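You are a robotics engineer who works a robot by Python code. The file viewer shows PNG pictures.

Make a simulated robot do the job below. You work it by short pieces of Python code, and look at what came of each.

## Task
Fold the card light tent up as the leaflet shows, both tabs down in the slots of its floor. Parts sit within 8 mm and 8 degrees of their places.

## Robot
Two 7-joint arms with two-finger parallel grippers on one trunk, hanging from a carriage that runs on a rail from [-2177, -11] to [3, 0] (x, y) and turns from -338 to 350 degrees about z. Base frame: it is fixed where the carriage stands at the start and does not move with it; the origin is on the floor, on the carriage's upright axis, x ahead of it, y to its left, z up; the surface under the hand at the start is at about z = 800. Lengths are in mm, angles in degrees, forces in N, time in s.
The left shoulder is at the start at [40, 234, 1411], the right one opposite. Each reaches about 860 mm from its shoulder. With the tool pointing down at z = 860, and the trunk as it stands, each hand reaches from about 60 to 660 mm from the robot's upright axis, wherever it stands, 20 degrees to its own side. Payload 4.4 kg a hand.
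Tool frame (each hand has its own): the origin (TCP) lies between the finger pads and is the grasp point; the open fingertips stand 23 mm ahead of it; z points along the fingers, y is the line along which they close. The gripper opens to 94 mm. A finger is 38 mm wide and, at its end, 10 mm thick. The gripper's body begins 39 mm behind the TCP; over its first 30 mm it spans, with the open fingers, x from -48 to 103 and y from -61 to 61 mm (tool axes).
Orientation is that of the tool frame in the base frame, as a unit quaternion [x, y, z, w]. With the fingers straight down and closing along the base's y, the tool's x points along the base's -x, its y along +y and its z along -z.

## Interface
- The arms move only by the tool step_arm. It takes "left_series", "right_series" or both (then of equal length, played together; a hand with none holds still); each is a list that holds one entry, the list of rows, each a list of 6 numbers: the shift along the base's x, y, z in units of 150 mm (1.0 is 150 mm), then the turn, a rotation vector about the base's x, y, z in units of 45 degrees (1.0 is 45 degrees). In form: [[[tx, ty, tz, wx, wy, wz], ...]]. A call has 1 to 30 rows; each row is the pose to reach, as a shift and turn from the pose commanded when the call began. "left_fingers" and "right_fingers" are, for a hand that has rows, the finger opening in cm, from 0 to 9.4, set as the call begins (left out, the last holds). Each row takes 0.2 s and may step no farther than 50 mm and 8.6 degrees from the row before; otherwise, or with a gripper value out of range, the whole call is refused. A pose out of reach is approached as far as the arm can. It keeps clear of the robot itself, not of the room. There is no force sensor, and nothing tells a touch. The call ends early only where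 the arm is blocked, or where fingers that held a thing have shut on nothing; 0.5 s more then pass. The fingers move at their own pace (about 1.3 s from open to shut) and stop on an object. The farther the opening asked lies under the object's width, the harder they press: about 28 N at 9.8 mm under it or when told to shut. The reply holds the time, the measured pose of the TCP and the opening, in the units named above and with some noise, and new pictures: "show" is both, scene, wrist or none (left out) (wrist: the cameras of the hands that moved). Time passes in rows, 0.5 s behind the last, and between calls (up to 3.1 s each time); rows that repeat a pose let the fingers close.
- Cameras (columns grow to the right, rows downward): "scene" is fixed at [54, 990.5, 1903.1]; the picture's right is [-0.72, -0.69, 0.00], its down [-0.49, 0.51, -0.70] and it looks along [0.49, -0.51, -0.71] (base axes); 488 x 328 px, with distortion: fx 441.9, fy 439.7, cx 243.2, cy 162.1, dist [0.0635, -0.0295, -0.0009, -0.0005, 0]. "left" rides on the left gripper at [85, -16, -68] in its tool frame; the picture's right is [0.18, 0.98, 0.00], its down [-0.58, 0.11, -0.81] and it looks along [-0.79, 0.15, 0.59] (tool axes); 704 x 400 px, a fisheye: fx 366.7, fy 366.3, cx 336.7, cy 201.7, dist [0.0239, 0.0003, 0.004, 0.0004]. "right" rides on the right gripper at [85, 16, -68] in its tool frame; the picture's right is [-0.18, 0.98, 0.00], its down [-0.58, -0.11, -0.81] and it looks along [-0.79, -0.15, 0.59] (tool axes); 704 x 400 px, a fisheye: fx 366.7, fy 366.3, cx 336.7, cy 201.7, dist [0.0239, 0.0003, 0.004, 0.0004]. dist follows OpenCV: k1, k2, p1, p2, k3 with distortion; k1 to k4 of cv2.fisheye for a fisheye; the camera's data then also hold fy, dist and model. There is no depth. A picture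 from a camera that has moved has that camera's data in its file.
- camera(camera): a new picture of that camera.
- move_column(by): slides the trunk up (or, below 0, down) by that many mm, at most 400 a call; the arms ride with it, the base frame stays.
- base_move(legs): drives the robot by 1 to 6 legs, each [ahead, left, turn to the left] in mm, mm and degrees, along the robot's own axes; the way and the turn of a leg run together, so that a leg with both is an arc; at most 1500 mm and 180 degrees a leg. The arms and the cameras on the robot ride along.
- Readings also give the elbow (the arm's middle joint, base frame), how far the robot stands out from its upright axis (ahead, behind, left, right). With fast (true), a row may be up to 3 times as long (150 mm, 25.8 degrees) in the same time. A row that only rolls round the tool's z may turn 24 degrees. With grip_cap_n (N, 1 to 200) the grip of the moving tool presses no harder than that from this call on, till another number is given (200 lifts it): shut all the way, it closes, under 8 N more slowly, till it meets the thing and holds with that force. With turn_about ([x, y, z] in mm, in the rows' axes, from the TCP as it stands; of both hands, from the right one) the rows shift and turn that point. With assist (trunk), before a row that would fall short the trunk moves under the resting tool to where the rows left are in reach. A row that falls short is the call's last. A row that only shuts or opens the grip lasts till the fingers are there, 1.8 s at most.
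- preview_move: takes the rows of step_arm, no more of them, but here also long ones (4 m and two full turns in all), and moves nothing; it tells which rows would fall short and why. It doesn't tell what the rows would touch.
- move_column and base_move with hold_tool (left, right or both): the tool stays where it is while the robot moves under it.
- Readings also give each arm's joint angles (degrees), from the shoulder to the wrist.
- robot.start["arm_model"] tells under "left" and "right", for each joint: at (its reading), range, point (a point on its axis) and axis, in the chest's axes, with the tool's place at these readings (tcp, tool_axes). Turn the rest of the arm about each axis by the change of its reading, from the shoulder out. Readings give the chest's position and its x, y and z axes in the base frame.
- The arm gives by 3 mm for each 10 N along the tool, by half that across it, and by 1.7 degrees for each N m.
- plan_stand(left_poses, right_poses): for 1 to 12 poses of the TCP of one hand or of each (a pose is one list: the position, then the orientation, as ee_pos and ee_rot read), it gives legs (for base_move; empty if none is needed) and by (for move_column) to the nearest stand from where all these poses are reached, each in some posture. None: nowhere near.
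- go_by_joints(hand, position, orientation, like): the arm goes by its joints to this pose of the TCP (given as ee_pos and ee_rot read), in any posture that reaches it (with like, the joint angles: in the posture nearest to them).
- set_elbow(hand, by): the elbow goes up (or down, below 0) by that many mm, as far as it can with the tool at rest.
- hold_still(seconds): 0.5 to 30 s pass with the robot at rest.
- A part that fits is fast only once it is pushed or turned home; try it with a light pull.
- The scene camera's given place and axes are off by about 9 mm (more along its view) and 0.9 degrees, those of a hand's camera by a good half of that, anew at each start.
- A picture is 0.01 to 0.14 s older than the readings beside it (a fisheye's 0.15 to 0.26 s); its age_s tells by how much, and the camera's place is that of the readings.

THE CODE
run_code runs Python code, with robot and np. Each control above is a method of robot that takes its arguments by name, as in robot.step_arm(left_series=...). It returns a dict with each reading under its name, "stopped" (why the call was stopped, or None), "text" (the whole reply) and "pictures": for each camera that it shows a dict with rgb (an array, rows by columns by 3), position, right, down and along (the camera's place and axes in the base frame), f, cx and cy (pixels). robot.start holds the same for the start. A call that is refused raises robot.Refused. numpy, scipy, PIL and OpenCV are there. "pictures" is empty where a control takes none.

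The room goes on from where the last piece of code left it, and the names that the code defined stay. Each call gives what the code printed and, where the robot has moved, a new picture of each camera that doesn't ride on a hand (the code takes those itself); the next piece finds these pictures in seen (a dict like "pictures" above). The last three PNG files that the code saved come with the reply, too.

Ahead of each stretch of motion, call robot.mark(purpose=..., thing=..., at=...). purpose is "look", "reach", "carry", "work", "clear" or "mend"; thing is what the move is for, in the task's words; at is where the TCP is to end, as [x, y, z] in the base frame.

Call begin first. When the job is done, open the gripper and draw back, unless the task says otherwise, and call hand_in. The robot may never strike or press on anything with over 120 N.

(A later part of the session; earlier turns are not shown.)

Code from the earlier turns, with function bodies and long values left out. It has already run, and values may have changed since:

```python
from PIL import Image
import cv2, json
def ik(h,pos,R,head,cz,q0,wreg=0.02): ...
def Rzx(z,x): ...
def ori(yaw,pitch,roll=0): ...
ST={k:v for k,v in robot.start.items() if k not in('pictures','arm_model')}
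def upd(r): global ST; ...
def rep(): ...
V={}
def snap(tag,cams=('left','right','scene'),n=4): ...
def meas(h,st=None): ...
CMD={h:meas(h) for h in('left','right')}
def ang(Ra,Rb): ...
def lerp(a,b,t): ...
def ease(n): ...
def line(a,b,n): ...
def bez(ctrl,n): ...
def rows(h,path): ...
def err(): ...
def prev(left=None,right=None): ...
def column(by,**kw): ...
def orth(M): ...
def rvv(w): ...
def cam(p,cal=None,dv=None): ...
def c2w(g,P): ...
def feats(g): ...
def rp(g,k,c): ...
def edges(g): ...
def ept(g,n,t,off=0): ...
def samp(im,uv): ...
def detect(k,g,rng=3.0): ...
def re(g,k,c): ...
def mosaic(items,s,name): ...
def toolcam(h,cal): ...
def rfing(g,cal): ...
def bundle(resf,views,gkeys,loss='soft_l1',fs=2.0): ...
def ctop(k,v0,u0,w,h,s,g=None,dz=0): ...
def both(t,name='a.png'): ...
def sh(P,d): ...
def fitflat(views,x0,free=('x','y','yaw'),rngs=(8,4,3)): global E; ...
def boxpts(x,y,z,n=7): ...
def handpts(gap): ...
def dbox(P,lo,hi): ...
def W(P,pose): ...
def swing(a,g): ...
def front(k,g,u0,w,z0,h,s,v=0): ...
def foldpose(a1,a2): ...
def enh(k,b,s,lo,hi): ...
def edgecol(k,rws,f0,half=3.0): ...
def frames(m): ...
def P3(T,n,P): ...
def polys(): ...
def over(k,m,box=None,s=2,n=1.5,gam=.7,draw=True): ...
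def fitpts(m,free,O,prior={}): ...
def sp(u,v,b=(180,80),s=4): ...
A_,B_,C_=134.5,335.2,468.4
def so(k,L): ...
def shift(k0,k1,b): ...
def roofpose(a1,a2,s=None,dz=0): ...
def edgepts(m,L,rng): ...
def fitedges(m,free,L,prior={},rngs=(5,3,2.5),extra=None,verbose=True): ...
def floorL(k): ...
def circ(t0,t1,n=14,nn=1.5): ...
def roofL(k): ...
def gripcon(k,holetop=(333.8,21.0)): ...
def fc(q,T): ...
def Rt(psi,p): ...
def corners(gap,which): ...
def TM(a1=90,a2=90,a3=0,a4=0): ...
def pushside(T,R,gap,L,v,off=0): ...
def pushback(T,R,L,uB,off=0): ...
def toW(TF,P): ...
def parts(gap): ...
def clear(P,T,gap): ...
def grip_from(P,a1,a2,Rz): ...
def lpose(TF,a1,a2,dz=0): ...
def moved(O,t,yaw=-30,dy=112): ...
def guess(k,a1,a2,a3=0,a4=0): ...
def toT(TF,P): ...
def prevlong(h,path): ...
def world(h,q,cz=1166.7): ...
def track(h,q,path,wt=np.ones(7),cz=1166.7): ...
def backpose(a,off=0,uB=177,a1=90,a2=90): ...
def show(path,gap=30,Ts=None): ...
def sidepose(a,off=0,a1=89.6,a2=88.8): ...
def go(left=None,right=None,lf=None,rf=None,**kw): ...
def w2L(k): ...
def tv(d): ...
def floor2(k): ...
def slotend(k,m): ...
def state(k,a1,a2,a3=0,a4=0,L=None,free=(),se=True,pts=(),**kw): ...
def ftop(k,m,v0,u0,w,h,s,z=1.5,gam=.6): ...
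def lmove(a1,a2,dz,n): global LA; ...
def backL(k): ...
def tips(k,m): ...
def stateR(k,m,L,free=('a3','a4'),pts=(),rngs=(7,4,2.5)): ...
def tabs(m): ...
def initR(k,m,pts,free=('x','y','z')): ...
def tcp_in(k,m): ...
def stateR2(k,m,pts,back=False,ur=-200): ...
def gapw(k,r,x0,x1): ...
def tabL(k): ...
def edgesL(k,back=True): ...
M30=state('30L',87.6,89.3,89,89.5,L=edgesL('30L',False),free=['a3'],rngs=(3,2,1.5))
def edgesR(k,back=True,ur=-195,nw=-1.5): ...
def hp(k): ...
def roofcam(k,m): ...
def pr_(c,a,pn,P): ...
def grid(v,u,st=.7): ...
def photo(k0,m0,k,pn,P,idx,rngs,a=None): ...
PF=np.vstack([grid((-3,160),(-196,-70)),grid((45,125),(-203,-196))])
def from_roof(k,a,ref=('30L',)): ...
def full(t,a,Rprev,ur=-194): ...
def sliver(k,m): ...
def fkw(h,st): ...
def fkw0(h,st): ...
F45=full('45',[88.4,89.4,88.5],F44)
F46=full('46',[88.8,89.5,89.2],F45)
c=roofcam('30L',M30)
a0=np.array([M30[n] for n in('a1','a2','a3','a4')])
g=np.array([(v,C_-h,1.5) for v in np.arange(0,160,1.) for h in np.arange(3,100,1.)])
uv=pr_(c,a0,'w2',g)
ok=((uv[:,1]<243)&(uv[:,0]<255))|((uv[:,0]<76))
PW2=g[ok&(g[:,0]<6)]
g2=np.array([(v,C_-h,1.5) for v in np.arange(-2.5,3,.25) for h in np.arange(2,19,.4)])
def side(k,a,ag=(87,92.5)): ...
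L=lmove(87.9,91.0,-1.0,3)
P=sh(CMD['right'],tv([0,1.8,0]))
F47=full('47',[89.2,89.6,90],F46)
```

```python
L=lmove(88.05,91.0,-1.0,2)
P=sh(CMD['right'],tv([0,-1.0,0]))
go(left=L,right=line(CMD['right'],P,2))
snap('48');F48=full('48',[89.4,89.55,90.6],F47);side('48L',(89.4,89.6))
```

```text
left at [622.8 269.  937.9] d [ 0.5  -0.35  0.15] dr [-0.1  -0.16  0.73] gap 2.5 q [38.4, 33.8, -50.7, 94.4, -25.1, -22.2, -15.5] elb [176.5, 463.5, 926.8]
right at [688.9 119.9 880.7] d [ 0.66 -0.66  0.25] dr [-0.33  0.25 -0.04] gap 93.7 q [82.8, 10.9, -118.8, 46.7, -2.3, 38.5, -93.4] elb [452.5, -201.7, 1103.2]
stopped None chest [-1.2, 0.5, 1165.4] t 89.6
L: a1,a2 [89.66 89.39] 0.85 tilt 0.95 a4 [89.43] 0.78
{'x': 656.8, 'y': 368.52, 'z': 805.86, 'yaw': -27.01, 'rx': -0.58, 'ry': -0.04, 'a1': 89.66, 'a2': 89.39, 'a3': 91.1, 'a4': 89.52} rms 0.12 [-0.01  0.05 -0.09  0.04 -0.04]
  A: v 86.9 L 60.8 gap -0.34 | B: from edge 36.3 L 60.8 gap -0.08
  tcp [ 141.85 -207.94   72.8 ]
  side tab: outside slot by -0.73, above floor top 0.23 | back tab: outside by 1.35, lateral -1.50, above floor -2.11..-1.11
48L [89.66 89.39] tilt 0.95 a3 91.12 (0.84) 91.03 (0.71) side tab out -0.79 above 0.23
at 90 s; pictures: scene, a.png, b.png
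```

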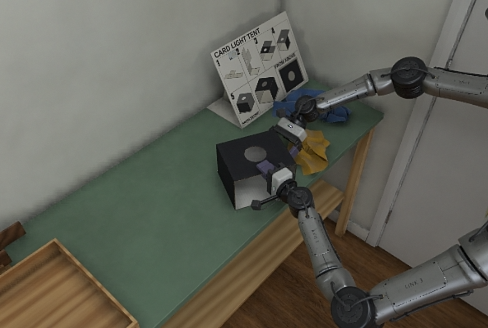

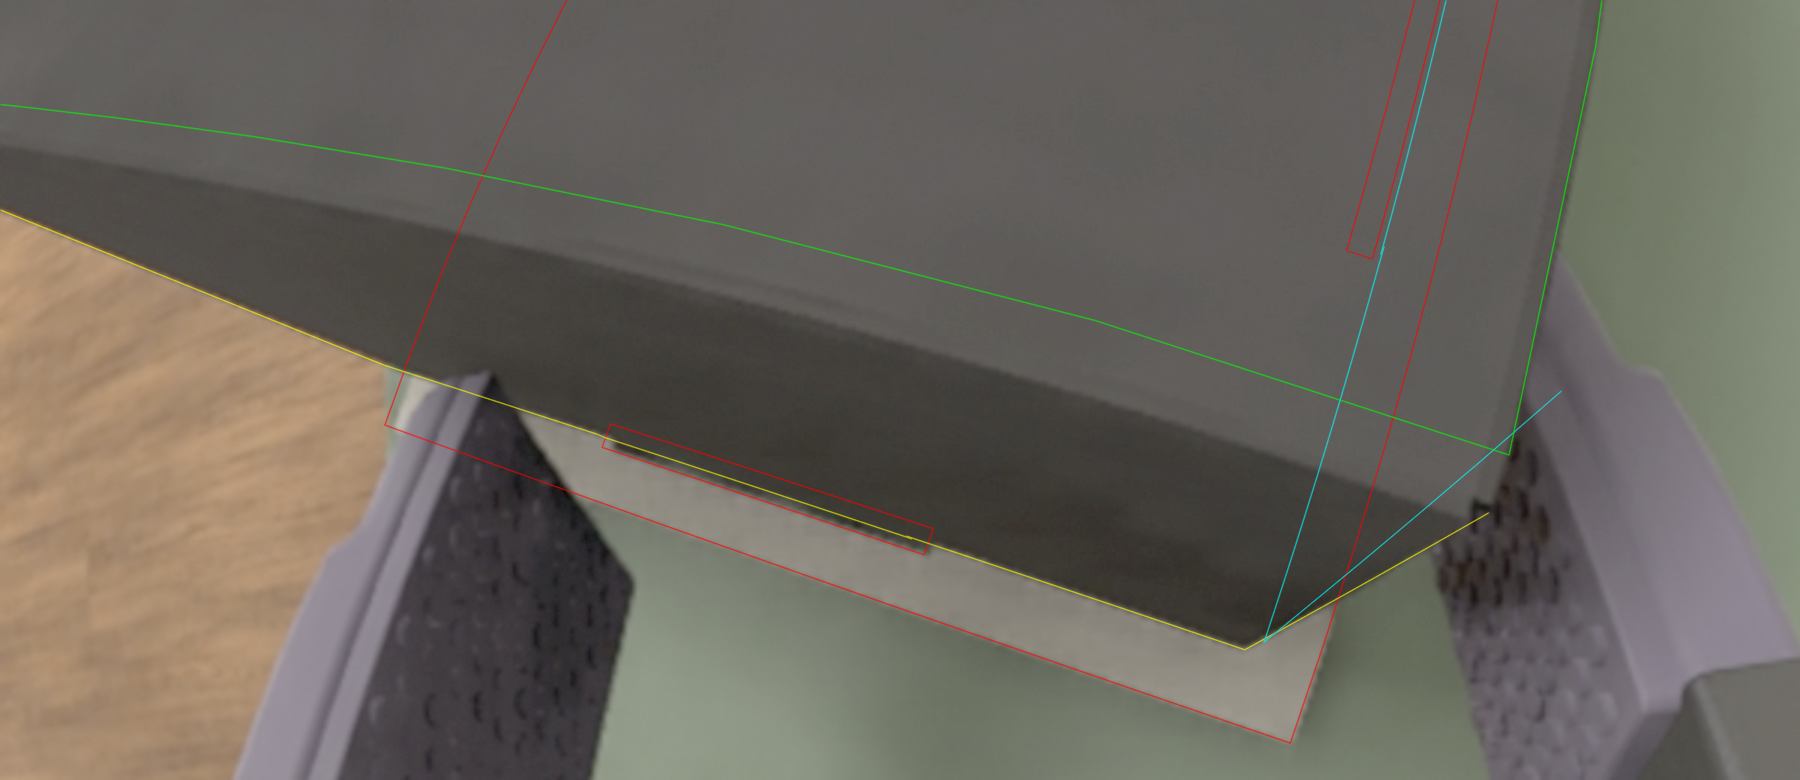

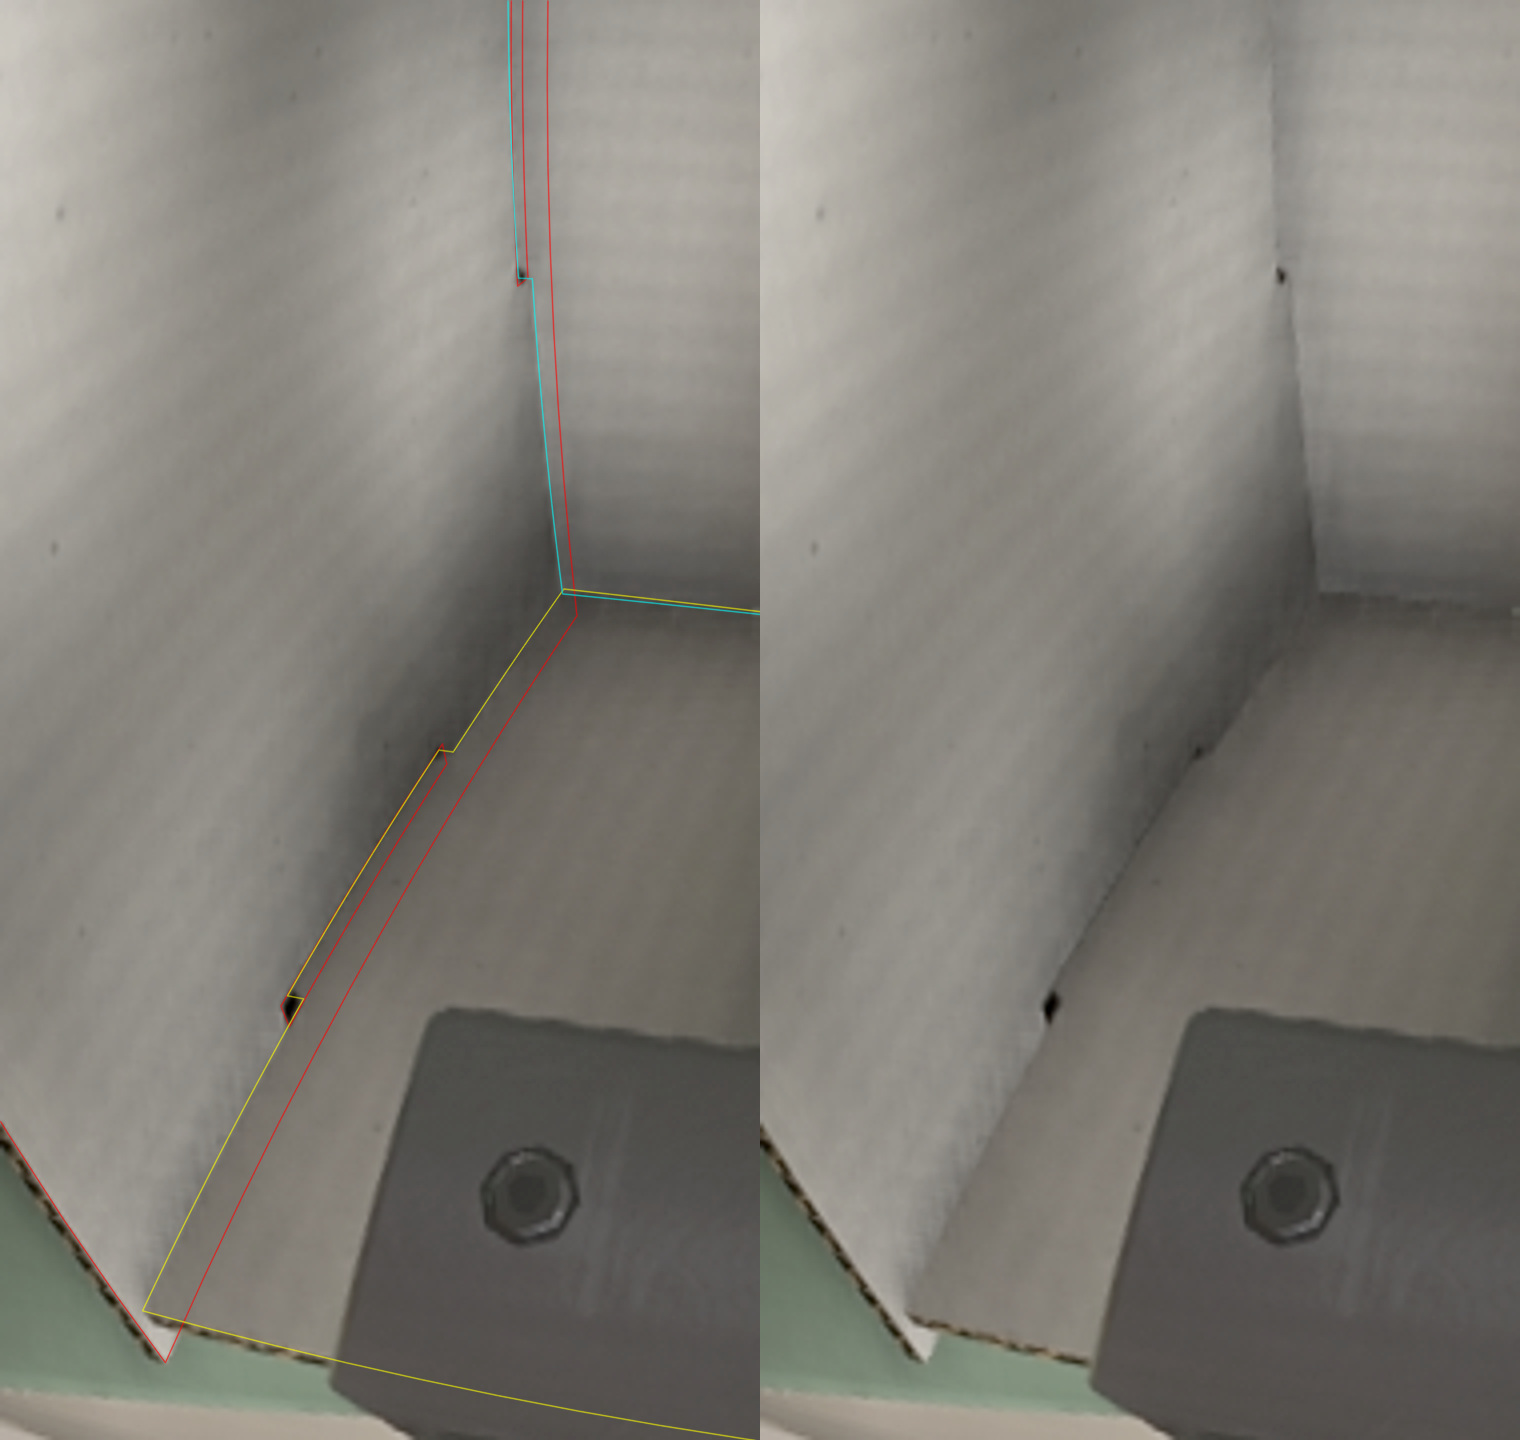

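```python
L=lmove(88.07,91.0,-1.0,1)+lmove(89.1,91.2,-1.1,4)
R0=CMD['right']
Rr=[sh(R0,tv([0,-0.35,0]))]+line(sh(R0,tv([0,-0.35,0])),sh(R0,tv([0,-1.6,0])),4)
robot.mark(purpose='work',thing='both tabs down into their slots',at=[float(v) for v in L[-1][0]])
go(left=L,right=Rr)
snap('49');F49=full('49',[90.2,89.55,90.5],F48);side('49L',(90.2,89.5))
```

```text
left at [621.7 268.4 936.3] d [0.54 1.24 0.9 ] dr [-0.51  0.05  0.57] gap 2.5 q [38.1, 33.7, -50.6, 94.6, -25.8, -22.3, -15.8] elb [176.5, 461.4, 922.3]
right at [688.1 118.7 879.5] d [ 0.58 -0.44 -0.95] dr [-0.34  0.17  0.1 ] gap 93.7 q [82.8, 11.1, -118.7, 47.1, -2.5, 38.3, -93.6] elb [450.4, -204.0, 1104.7]
stopped None chest [-1.0, 0.4, 1165.4] t 90.7
L: a1,a2 [90.63 89.12] 0.84 tilt 0.25 a4 [89.57] 0.77
{'x': 655.95, 'y': 369.74, 'z': 804.86, 'yaw': -26.92, 'rx': -0.6, 'ry': -0.07, 'a1': 90.63, 'a2': 89.12, 'a3': 90.72, 'a4': 89.36} rms 0.41 [-0.02 -0.01 -0.03  0.01  0.08 -0.2 ]
  A: v 87.1 L 58.5 gap -0.25 | B: from edge 35.9 L 59.0 gap -0.08
  tcp [ 142.05 -209.97   72.65]
  side tab: outside slot by 0.82, above floor top -2.23 | back tab: outside by 1.03, lateral -2.12, above floor -3.00..-2.74
49L [90.63 89.12] tilt 0.25 a3 90.87 (0.77) 90.33 (0.68) side tab out 0.44 above -2.23
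at 91 s; pictures: scene, a.png, b.png
```

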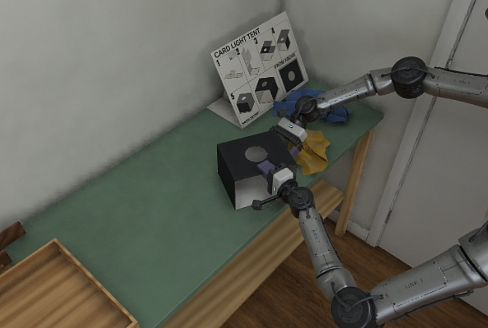

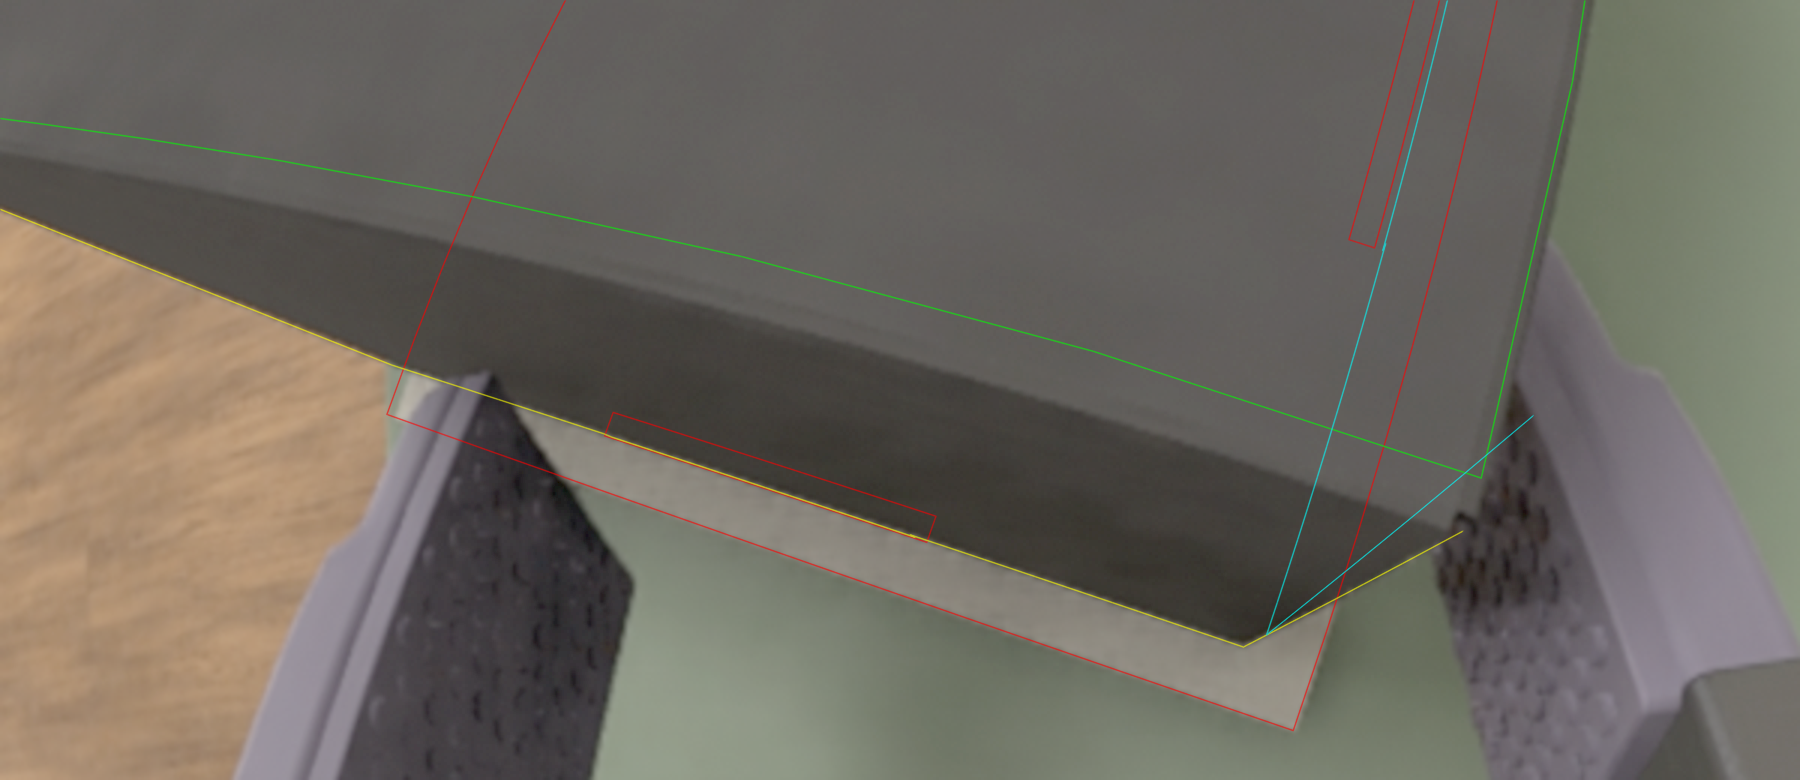

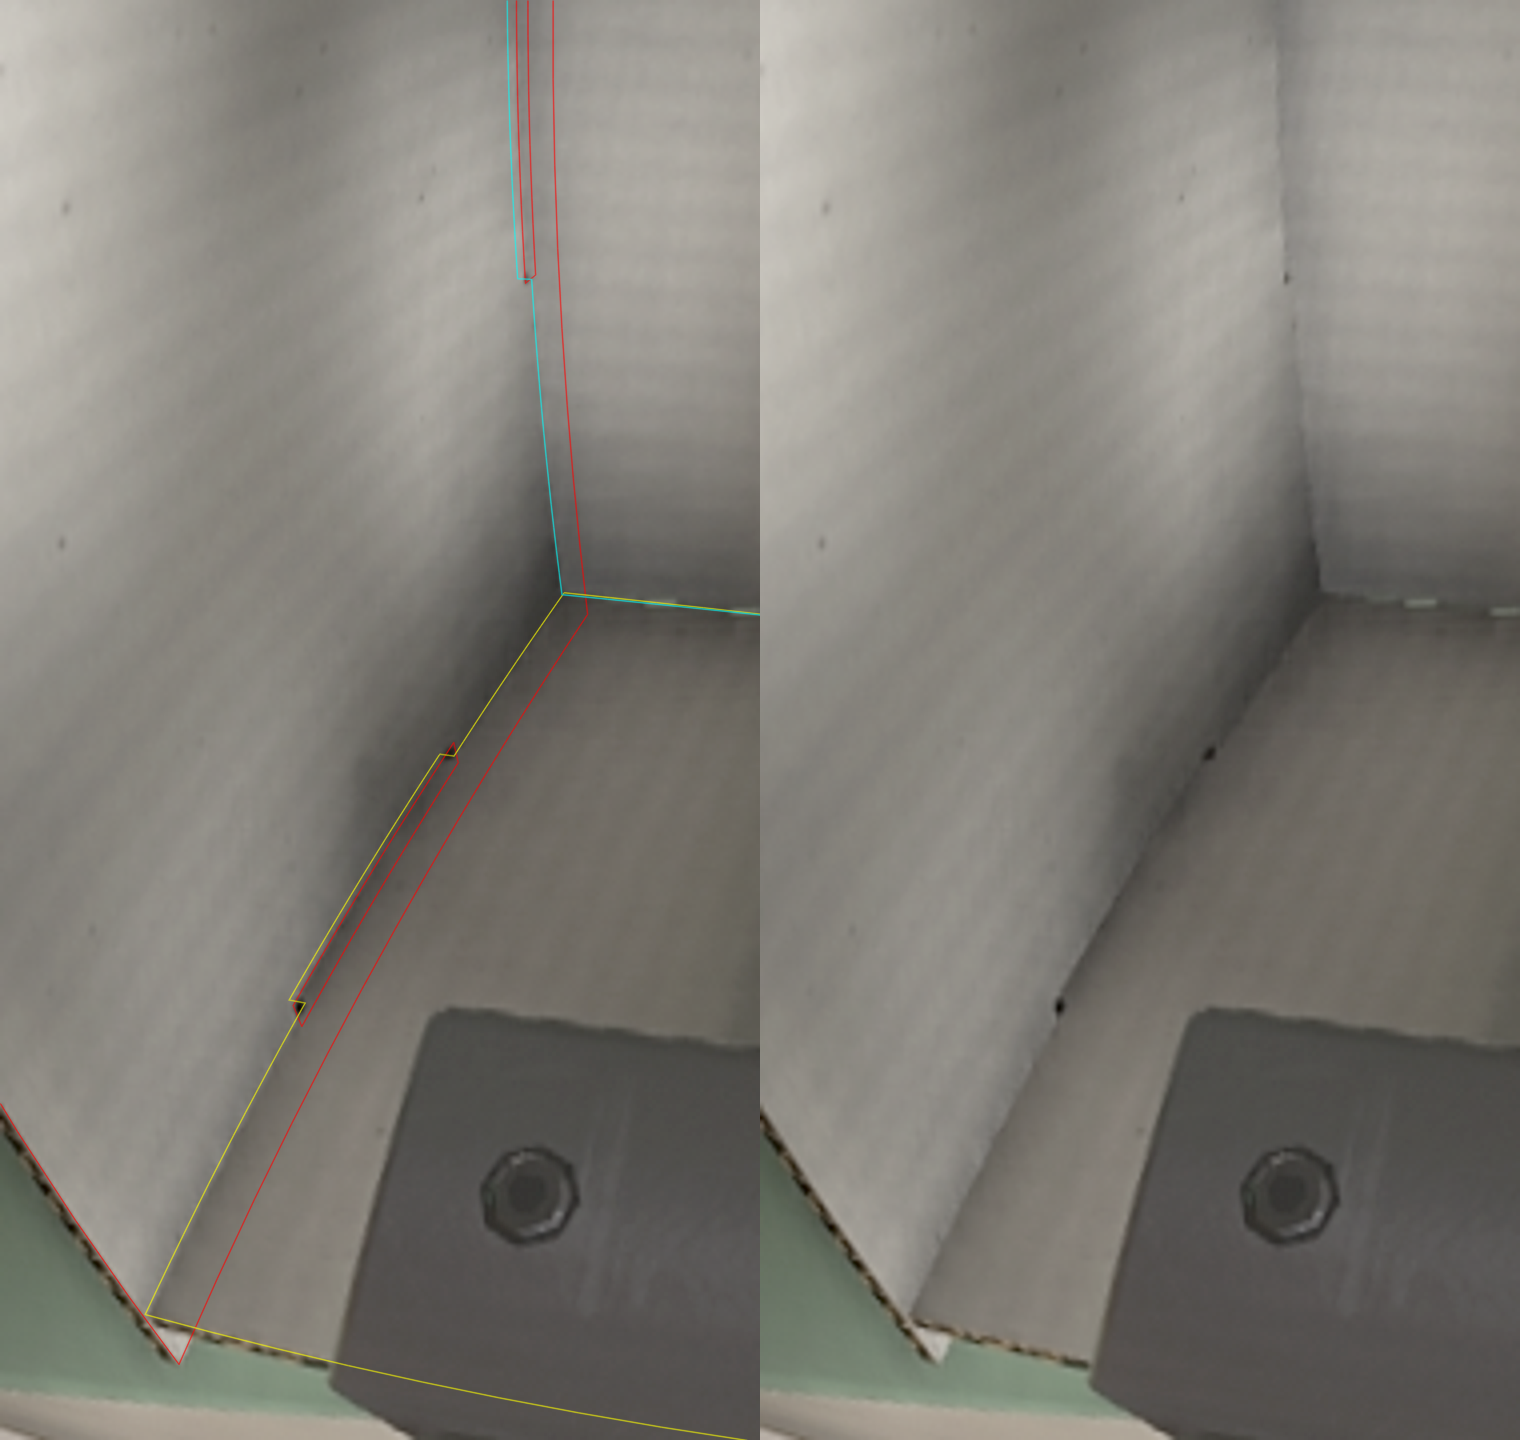

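```python
L=lmove(89.1,91.4,-1.8,3)
P=sh(CMD['right'],tv([3.5,-3.5,0]))
robot.mark(purpose='work',thing='press the tabs home',at=[float(v) for v in L[-1][0]])
go(left=L,right=line(CMD['right'],P,3))
snap('50');side('50L',(90.5,89.3));sliver('50L',F49[0])
both('50','a.png')
Image.fromarray(np.hstack([enh(k,(0,0,160,360),4,0,220) for k in('26L','49L','50L')])).save('b.png')
```

```text
left at [621.5 268.  936.8] d [0.34 0.84 2.47] dr [-0.24 -0.02  0.68] gap 2.5 q [38.1, 33.5, -50.7, 94.6, -26.1, -22.4, -16.0] elb [175.8, 457.9, 920.9]
right at [689.3 115.2 880.3] d [ 0.26  0.77 -0.15] dr [-0.26  0.18 -0.08] gap 93.7 q [82.8, 11.7, -118.5, 47.5, -2.5, 38.4, -93.7] elb [450.7, -206.5, 1105.6]
stopped None chest [-0.6, 0.6, 1165.5] t 92.4
50L [90.72 89.27] tilt 0.01 a3 90.54 (0.73) 90.18 (0.55) side tab out 0.89 above -3.06
50L [[ -86.    -92.    -98.   -104.   -110.   -116.   -122.   -128.  ]
 [   0.5     0.76    0.57    0.63    0.54    0.7     0.84    0.64]]
at 92 s; pictures: scene, a.png, b.png
```

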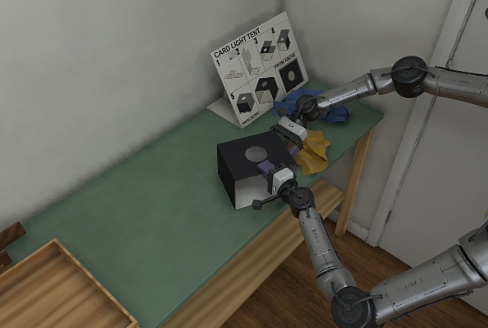

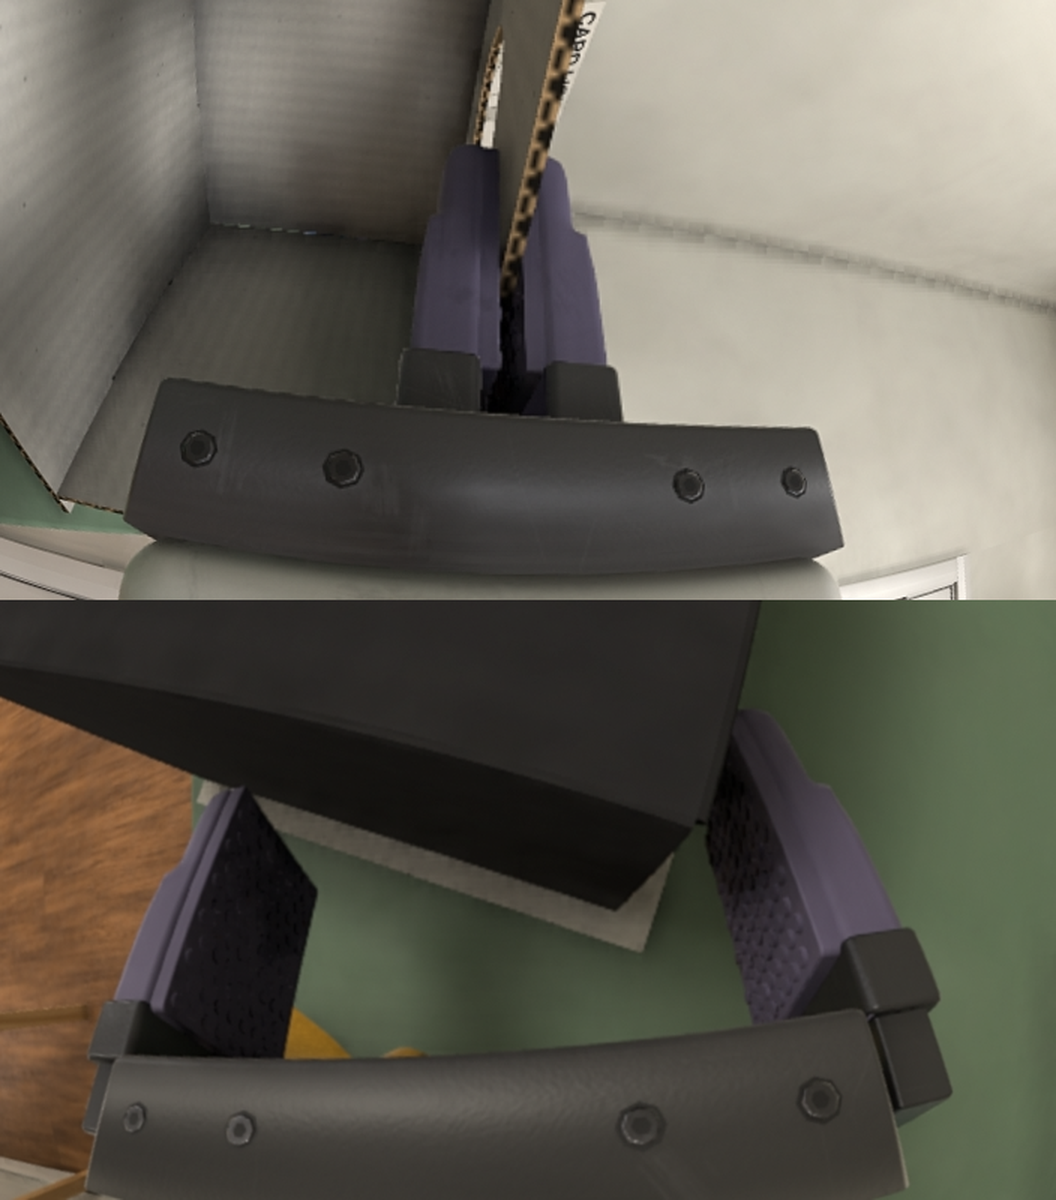

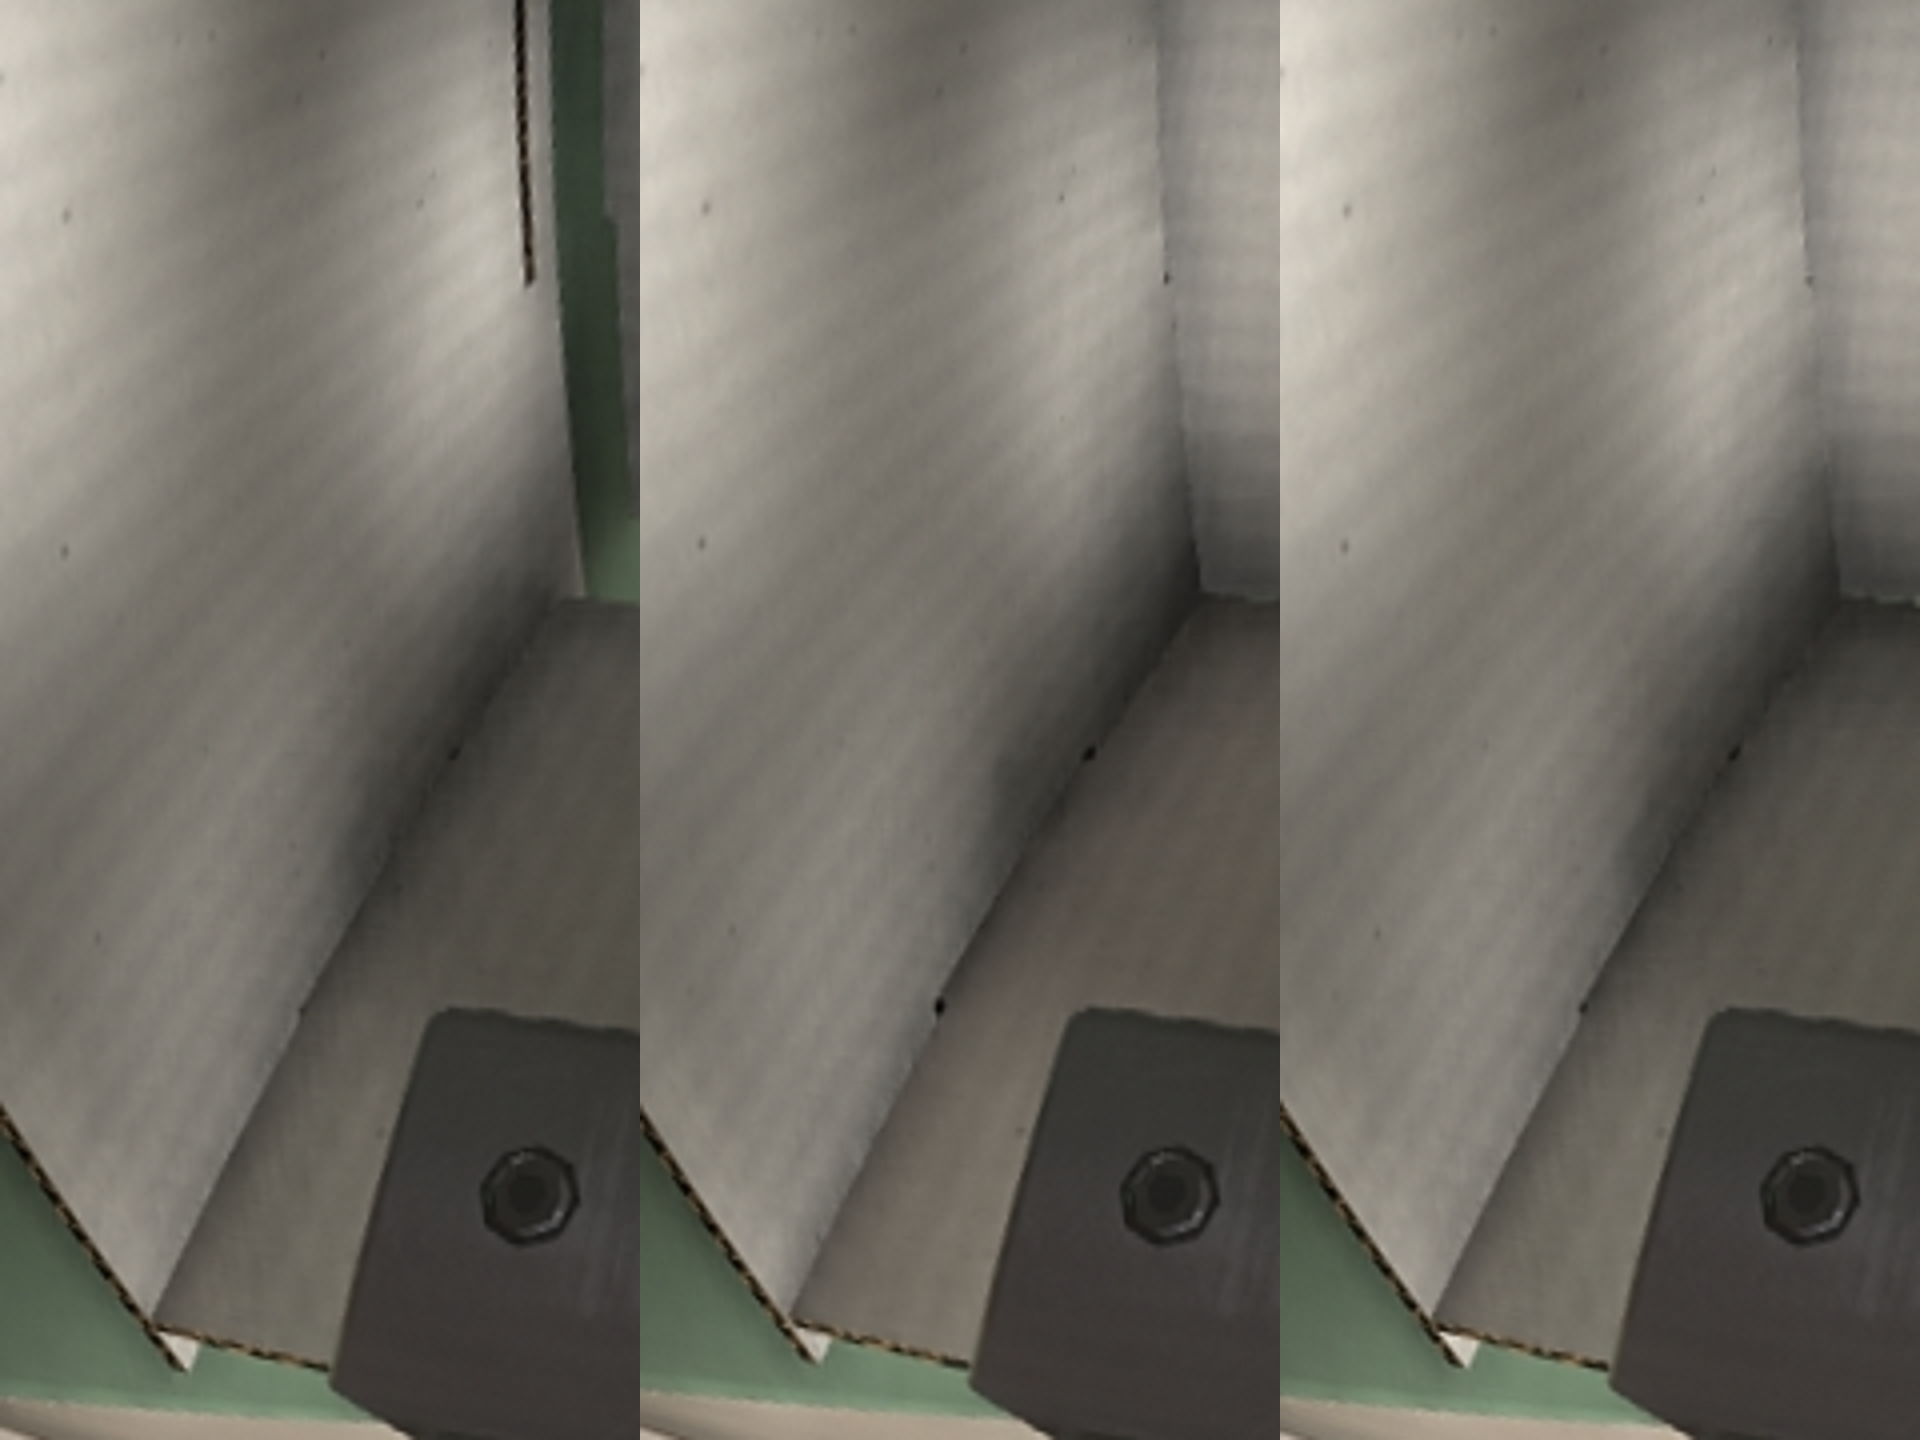

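```python
robot.mark(purpose='clear',thing='card light tent',at=[float(v) for v in CMD['left'][0]])
go(left=[CMD['left']],lf=1.4)
snap('51')
both('51','a.png')
Image.fromarray(np.hstack([enh(k,(0,0,200,360),4,0,220) for k in('50L','51L')])).save('b.png')
Image.fromarray(np.vstack([enh(k,(100,40,560,260),3,0,160) for k in('50R','51R')])).save('c.png')
```

```text
left at [620.3 266.2 933.8] d [-0.86 -0.96 -0.53] dr [-0.1  -0.33  0.73] gap 14.5 q [37.4, 33.3, -50.1, 94.3, -27.2, -21.9, -15.9] elb [175.9, 456.5, 920.0]
right at [689.3 115.5 880.2] d [ 0.26  1.07 -0.25] dr [-0.15  0.2   0.03] gap 93.7 q [82.8, 11.7, -118.5, 47.6, -2.6, 38.4, -93.7] elb [451.8, -209.4, 1103.4]
stopped None chest [-0.9, 0.5, 1165.4] t 93.3
at 93 s; pictures: scene, a.png, b.png, c.png
```

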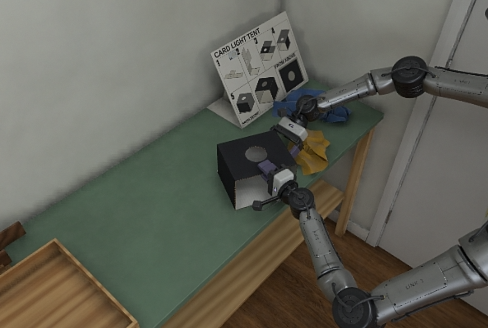

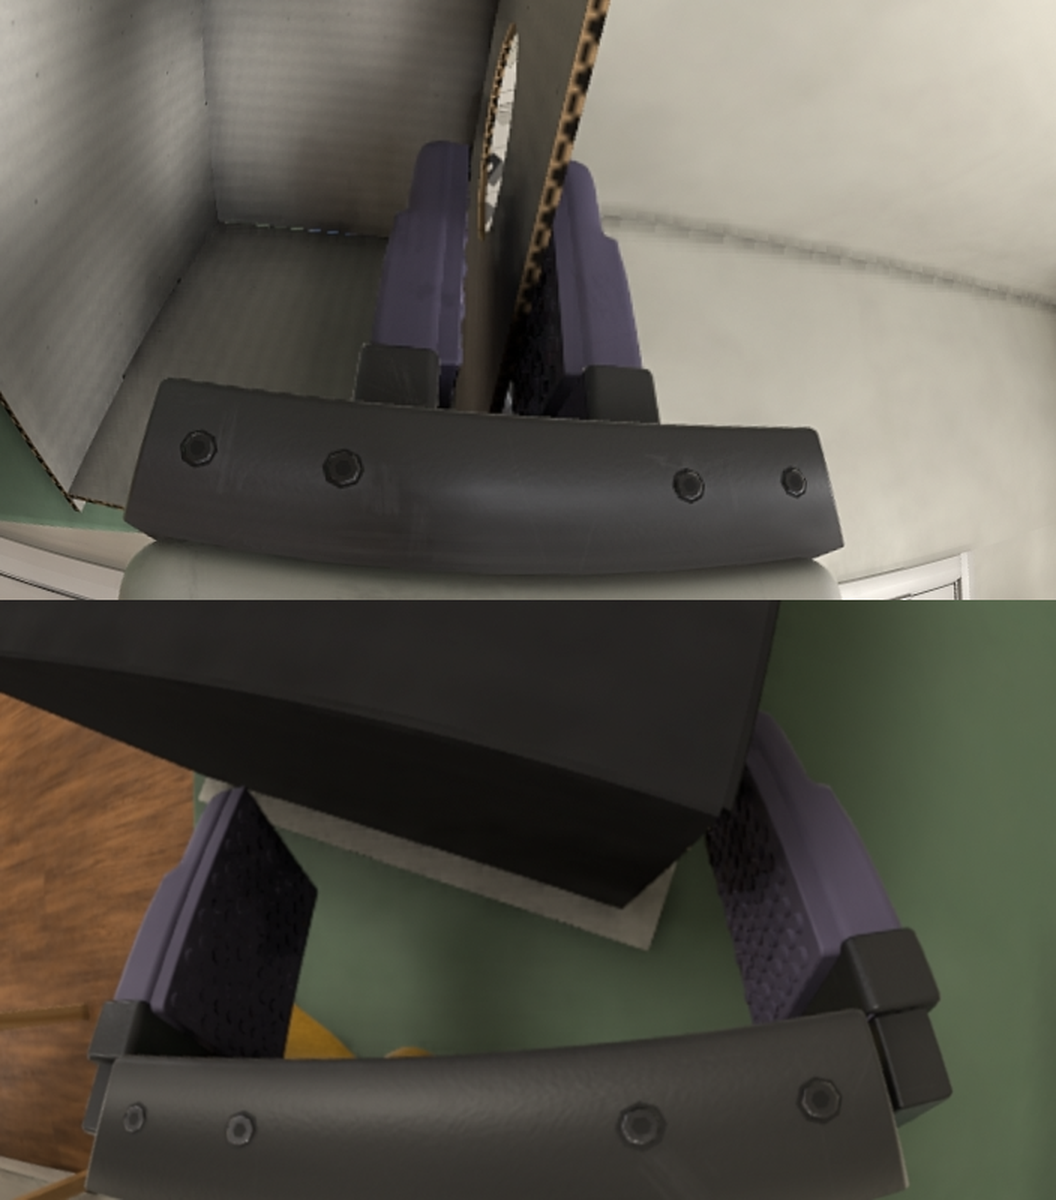

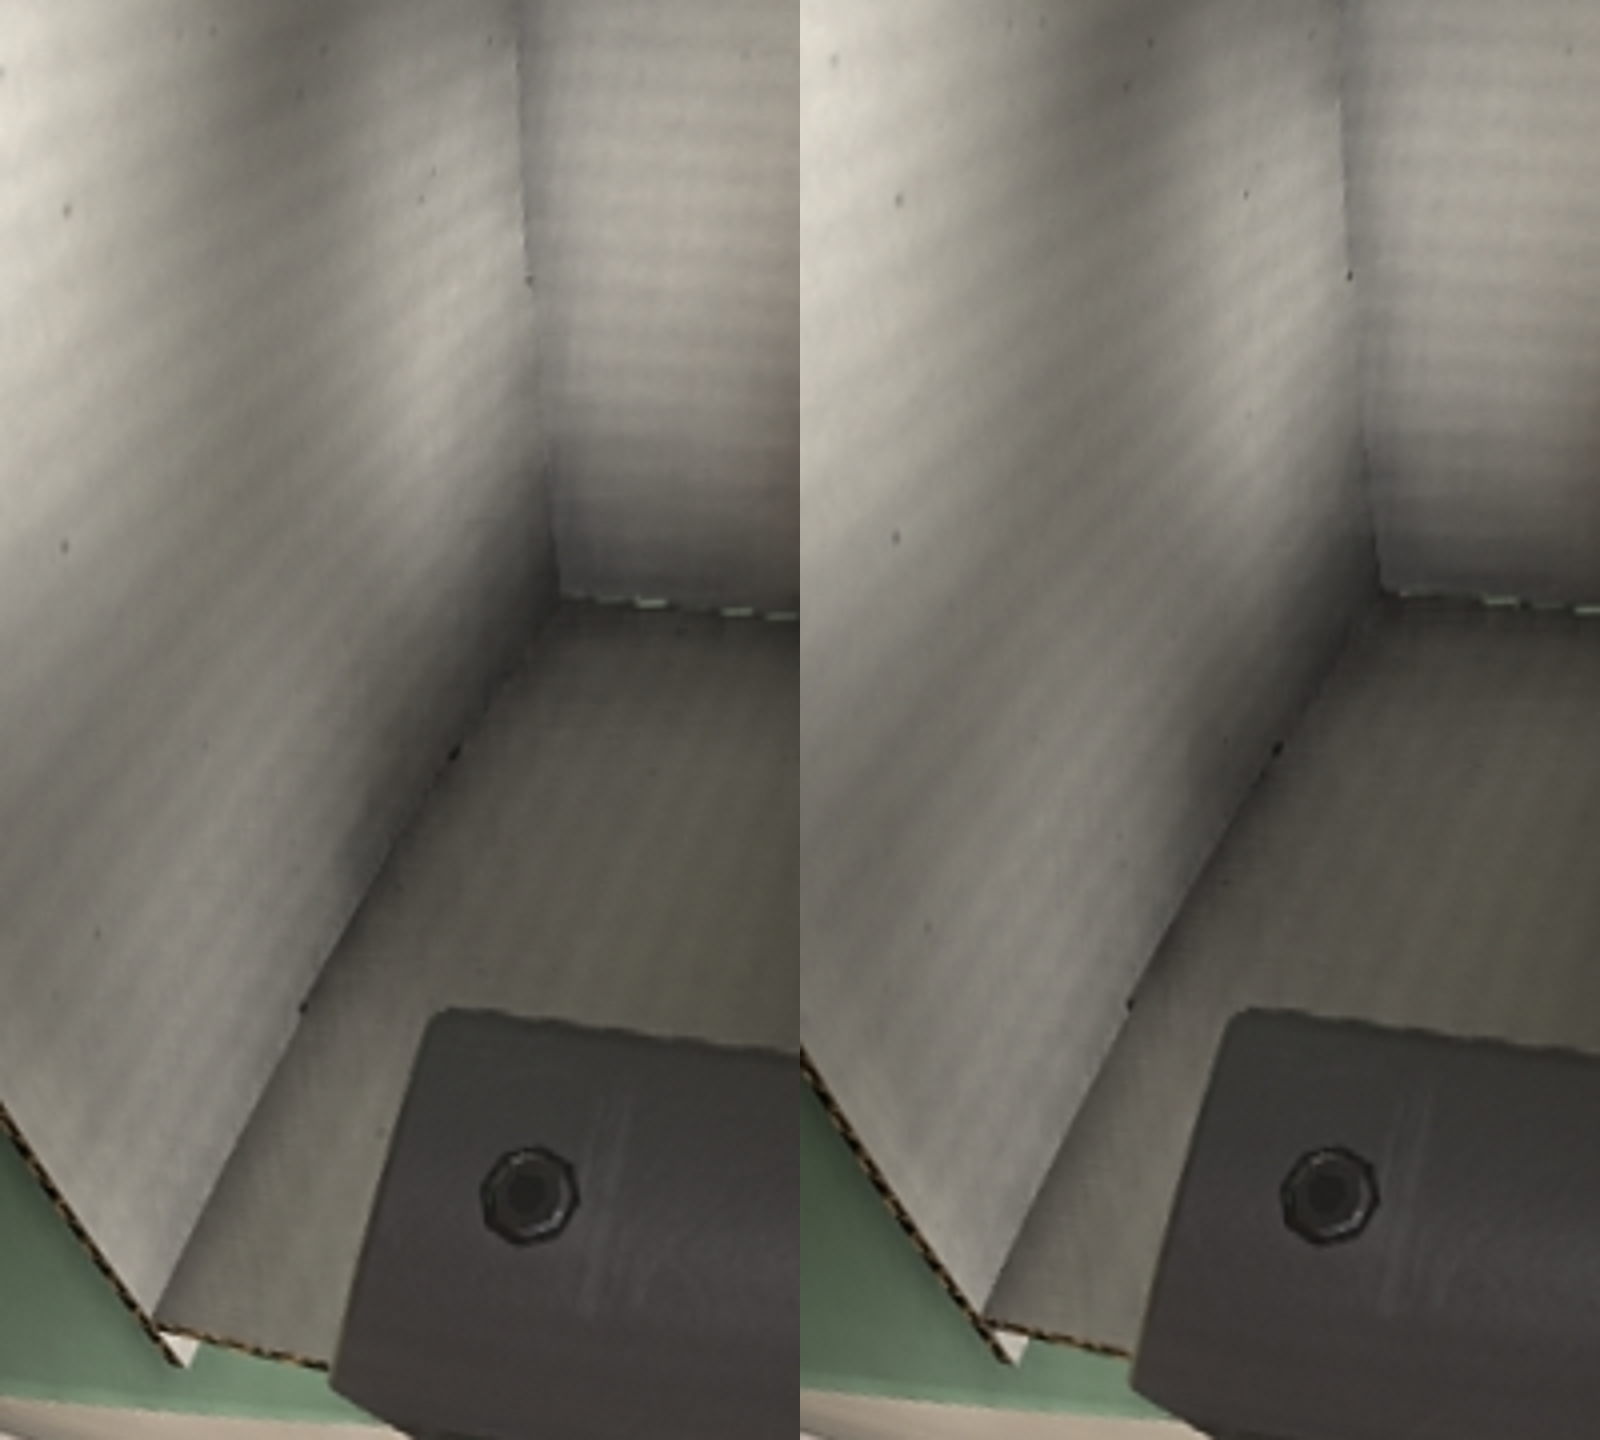

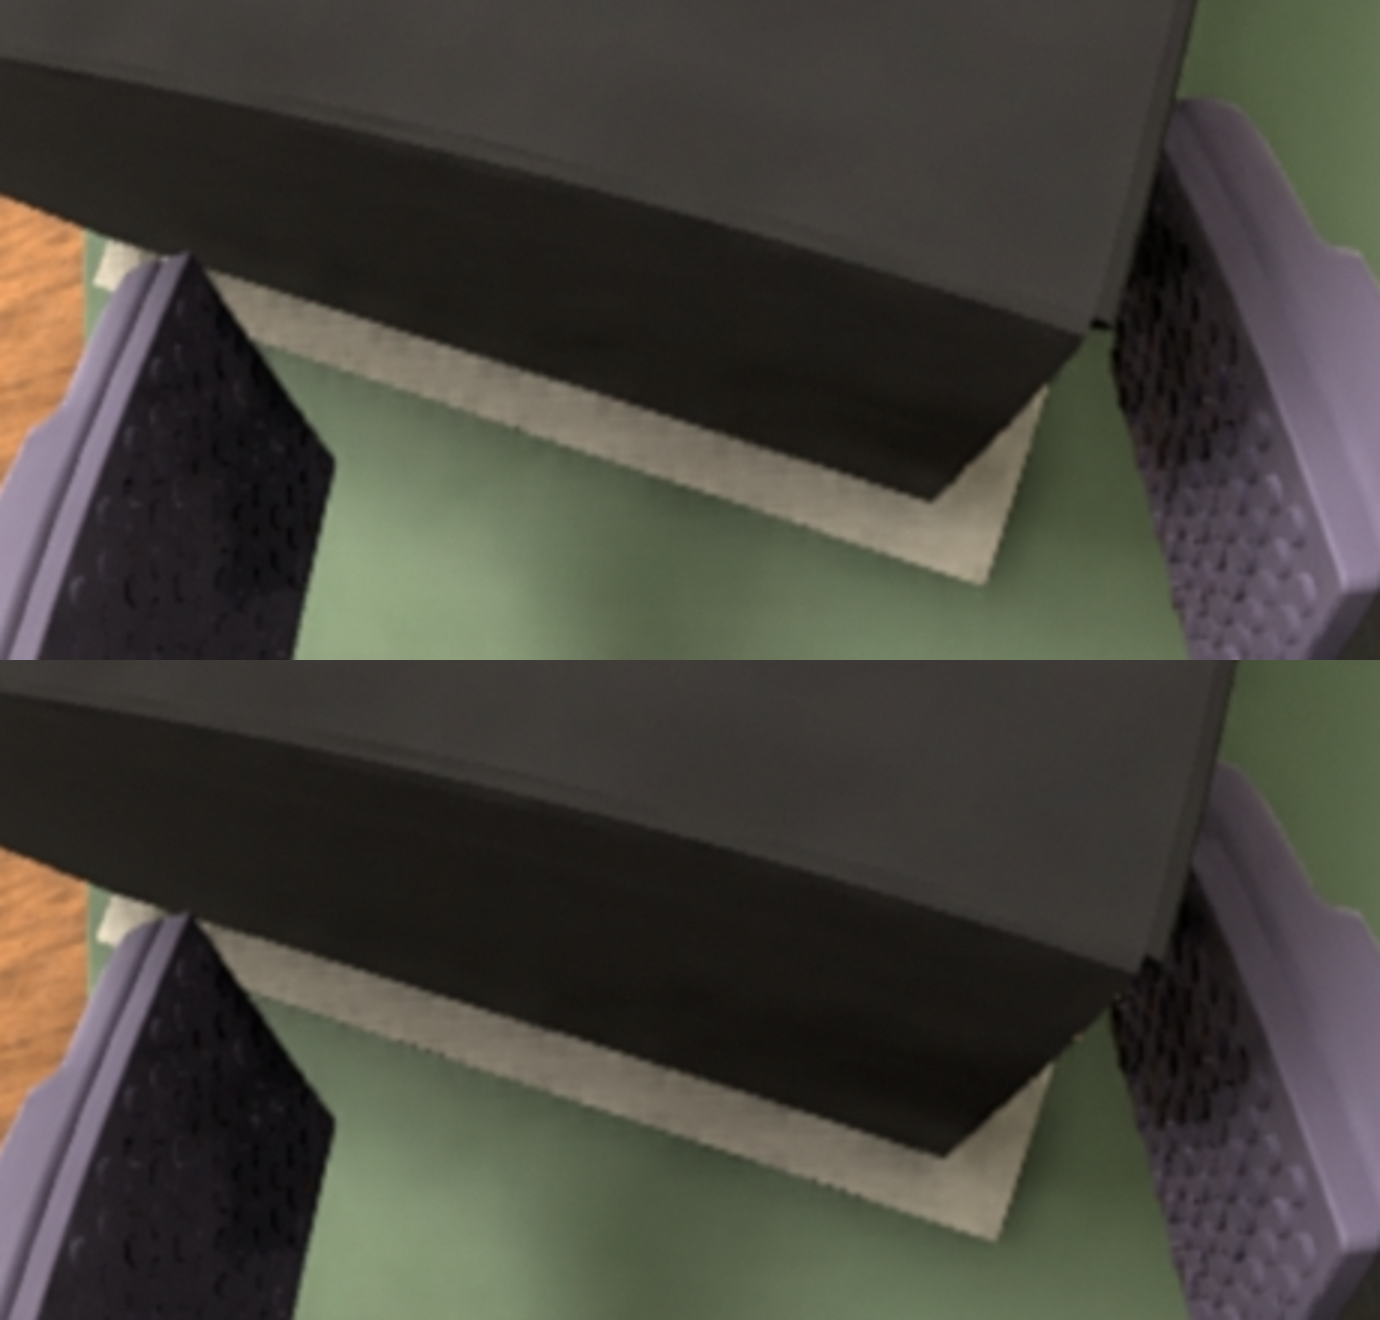

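```python
upd(robot.hold_still(seconds=3))
snap('52')
def shift(k0,k1,box):
    x0,y0,x1,y1=box;a=V[k0]['flt'][y0:y1,x0:x1].mean(2).astype(np.float32);b=V[k1]['flt'][y0:y1,x0:x1].mean(2).astype(np.float32)
    w=np.eye(2,3,dtype=np.float32);cc,w=cv2.findTransformECC(a,b,w,cv2.MOTION_TRANSLATION,(3,100,1e-6),None,3);return w[:,2].round(2),round(cc,3)
print('roof edge',shift('51L','52L',(360,5,410,90)),'floor corner',shift('51L','52L',(10,290,80,350)),'roof corner R',shift('51R','52R',(455,110,500,170)))
L0=CMD['left'];zl=L0[1][:,2]
Lb=[sh(L0,-zl*140*t+np.array([0,0,3*min(1,3*t)])) for t in ease(7)]
R0=CMD['right'];cp=np.array([[0,0,0],[14,-14,4],[16,-40,60],[-20,-65,130]],float)
Rb=[sh(R0,tv((1-t)**3*cp[0]+3*t*(1-t)**2*cp[1]+3*t*t*(1-t)*cp[2]+t**3*cp[3])) for t in ease(7)]
print([p[0].round(0) for p in Lb]);print([p[0].round(0) for p in Rb])
for h,pth in(('left',Lb),('right',Rb)):
    print(h,[world(h,q)[3].round(0) for q in track(h,ST[h+'_joint angles'],pth)])
print(robot.preview_move(left_series=rows('left',Lb),right_series=rows('right',Rb))['text'][:600])
```

```text
roof edge (array([-4.79,  2.76], dtype=float32), 0.998) floor corner (array([-0.46,  1.63], dtype=float32), 0.97) roof corner R (array([-3.74,  3.14], dtype=float32), 0.915)
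[array([608., 270., 935.]), array([588., 274., 936.]), array([565., 280., 937.]), array([541., 285., 937.]), array([518., 290., 937.]), array([498., 294., 937.]), array([484., 297., 937.])]
[array([690., 109., 883.]), array([690., 100., 892.]), array([687.,  90., 909.]), array([680.,  80., 934.]), array([668.,  73., 963.]), array([654.,  68., 990.]), array([ 642.,   66., 1010.])]
left [array([166., 468., 922.]), array([150., 479., 922.]), array([131., 490., 922.]), array([110., 500., 922.]), array([ 90., 509., 924.]), array([ 72., 517., 926.]), array([ 59., 521., 927.])]
right [array([ 452., -212., 1106.]), array([ 454., -223., 1115.]), array([ 455., -239., 1131.]), array([ 455., -259., 1154.]), array([ 453., -278., 1180.]), array([ 449., -294., 1205.]), array([ 444., -303., 1223.])]
every row is in reach
at 96 s; pictures: scene
```

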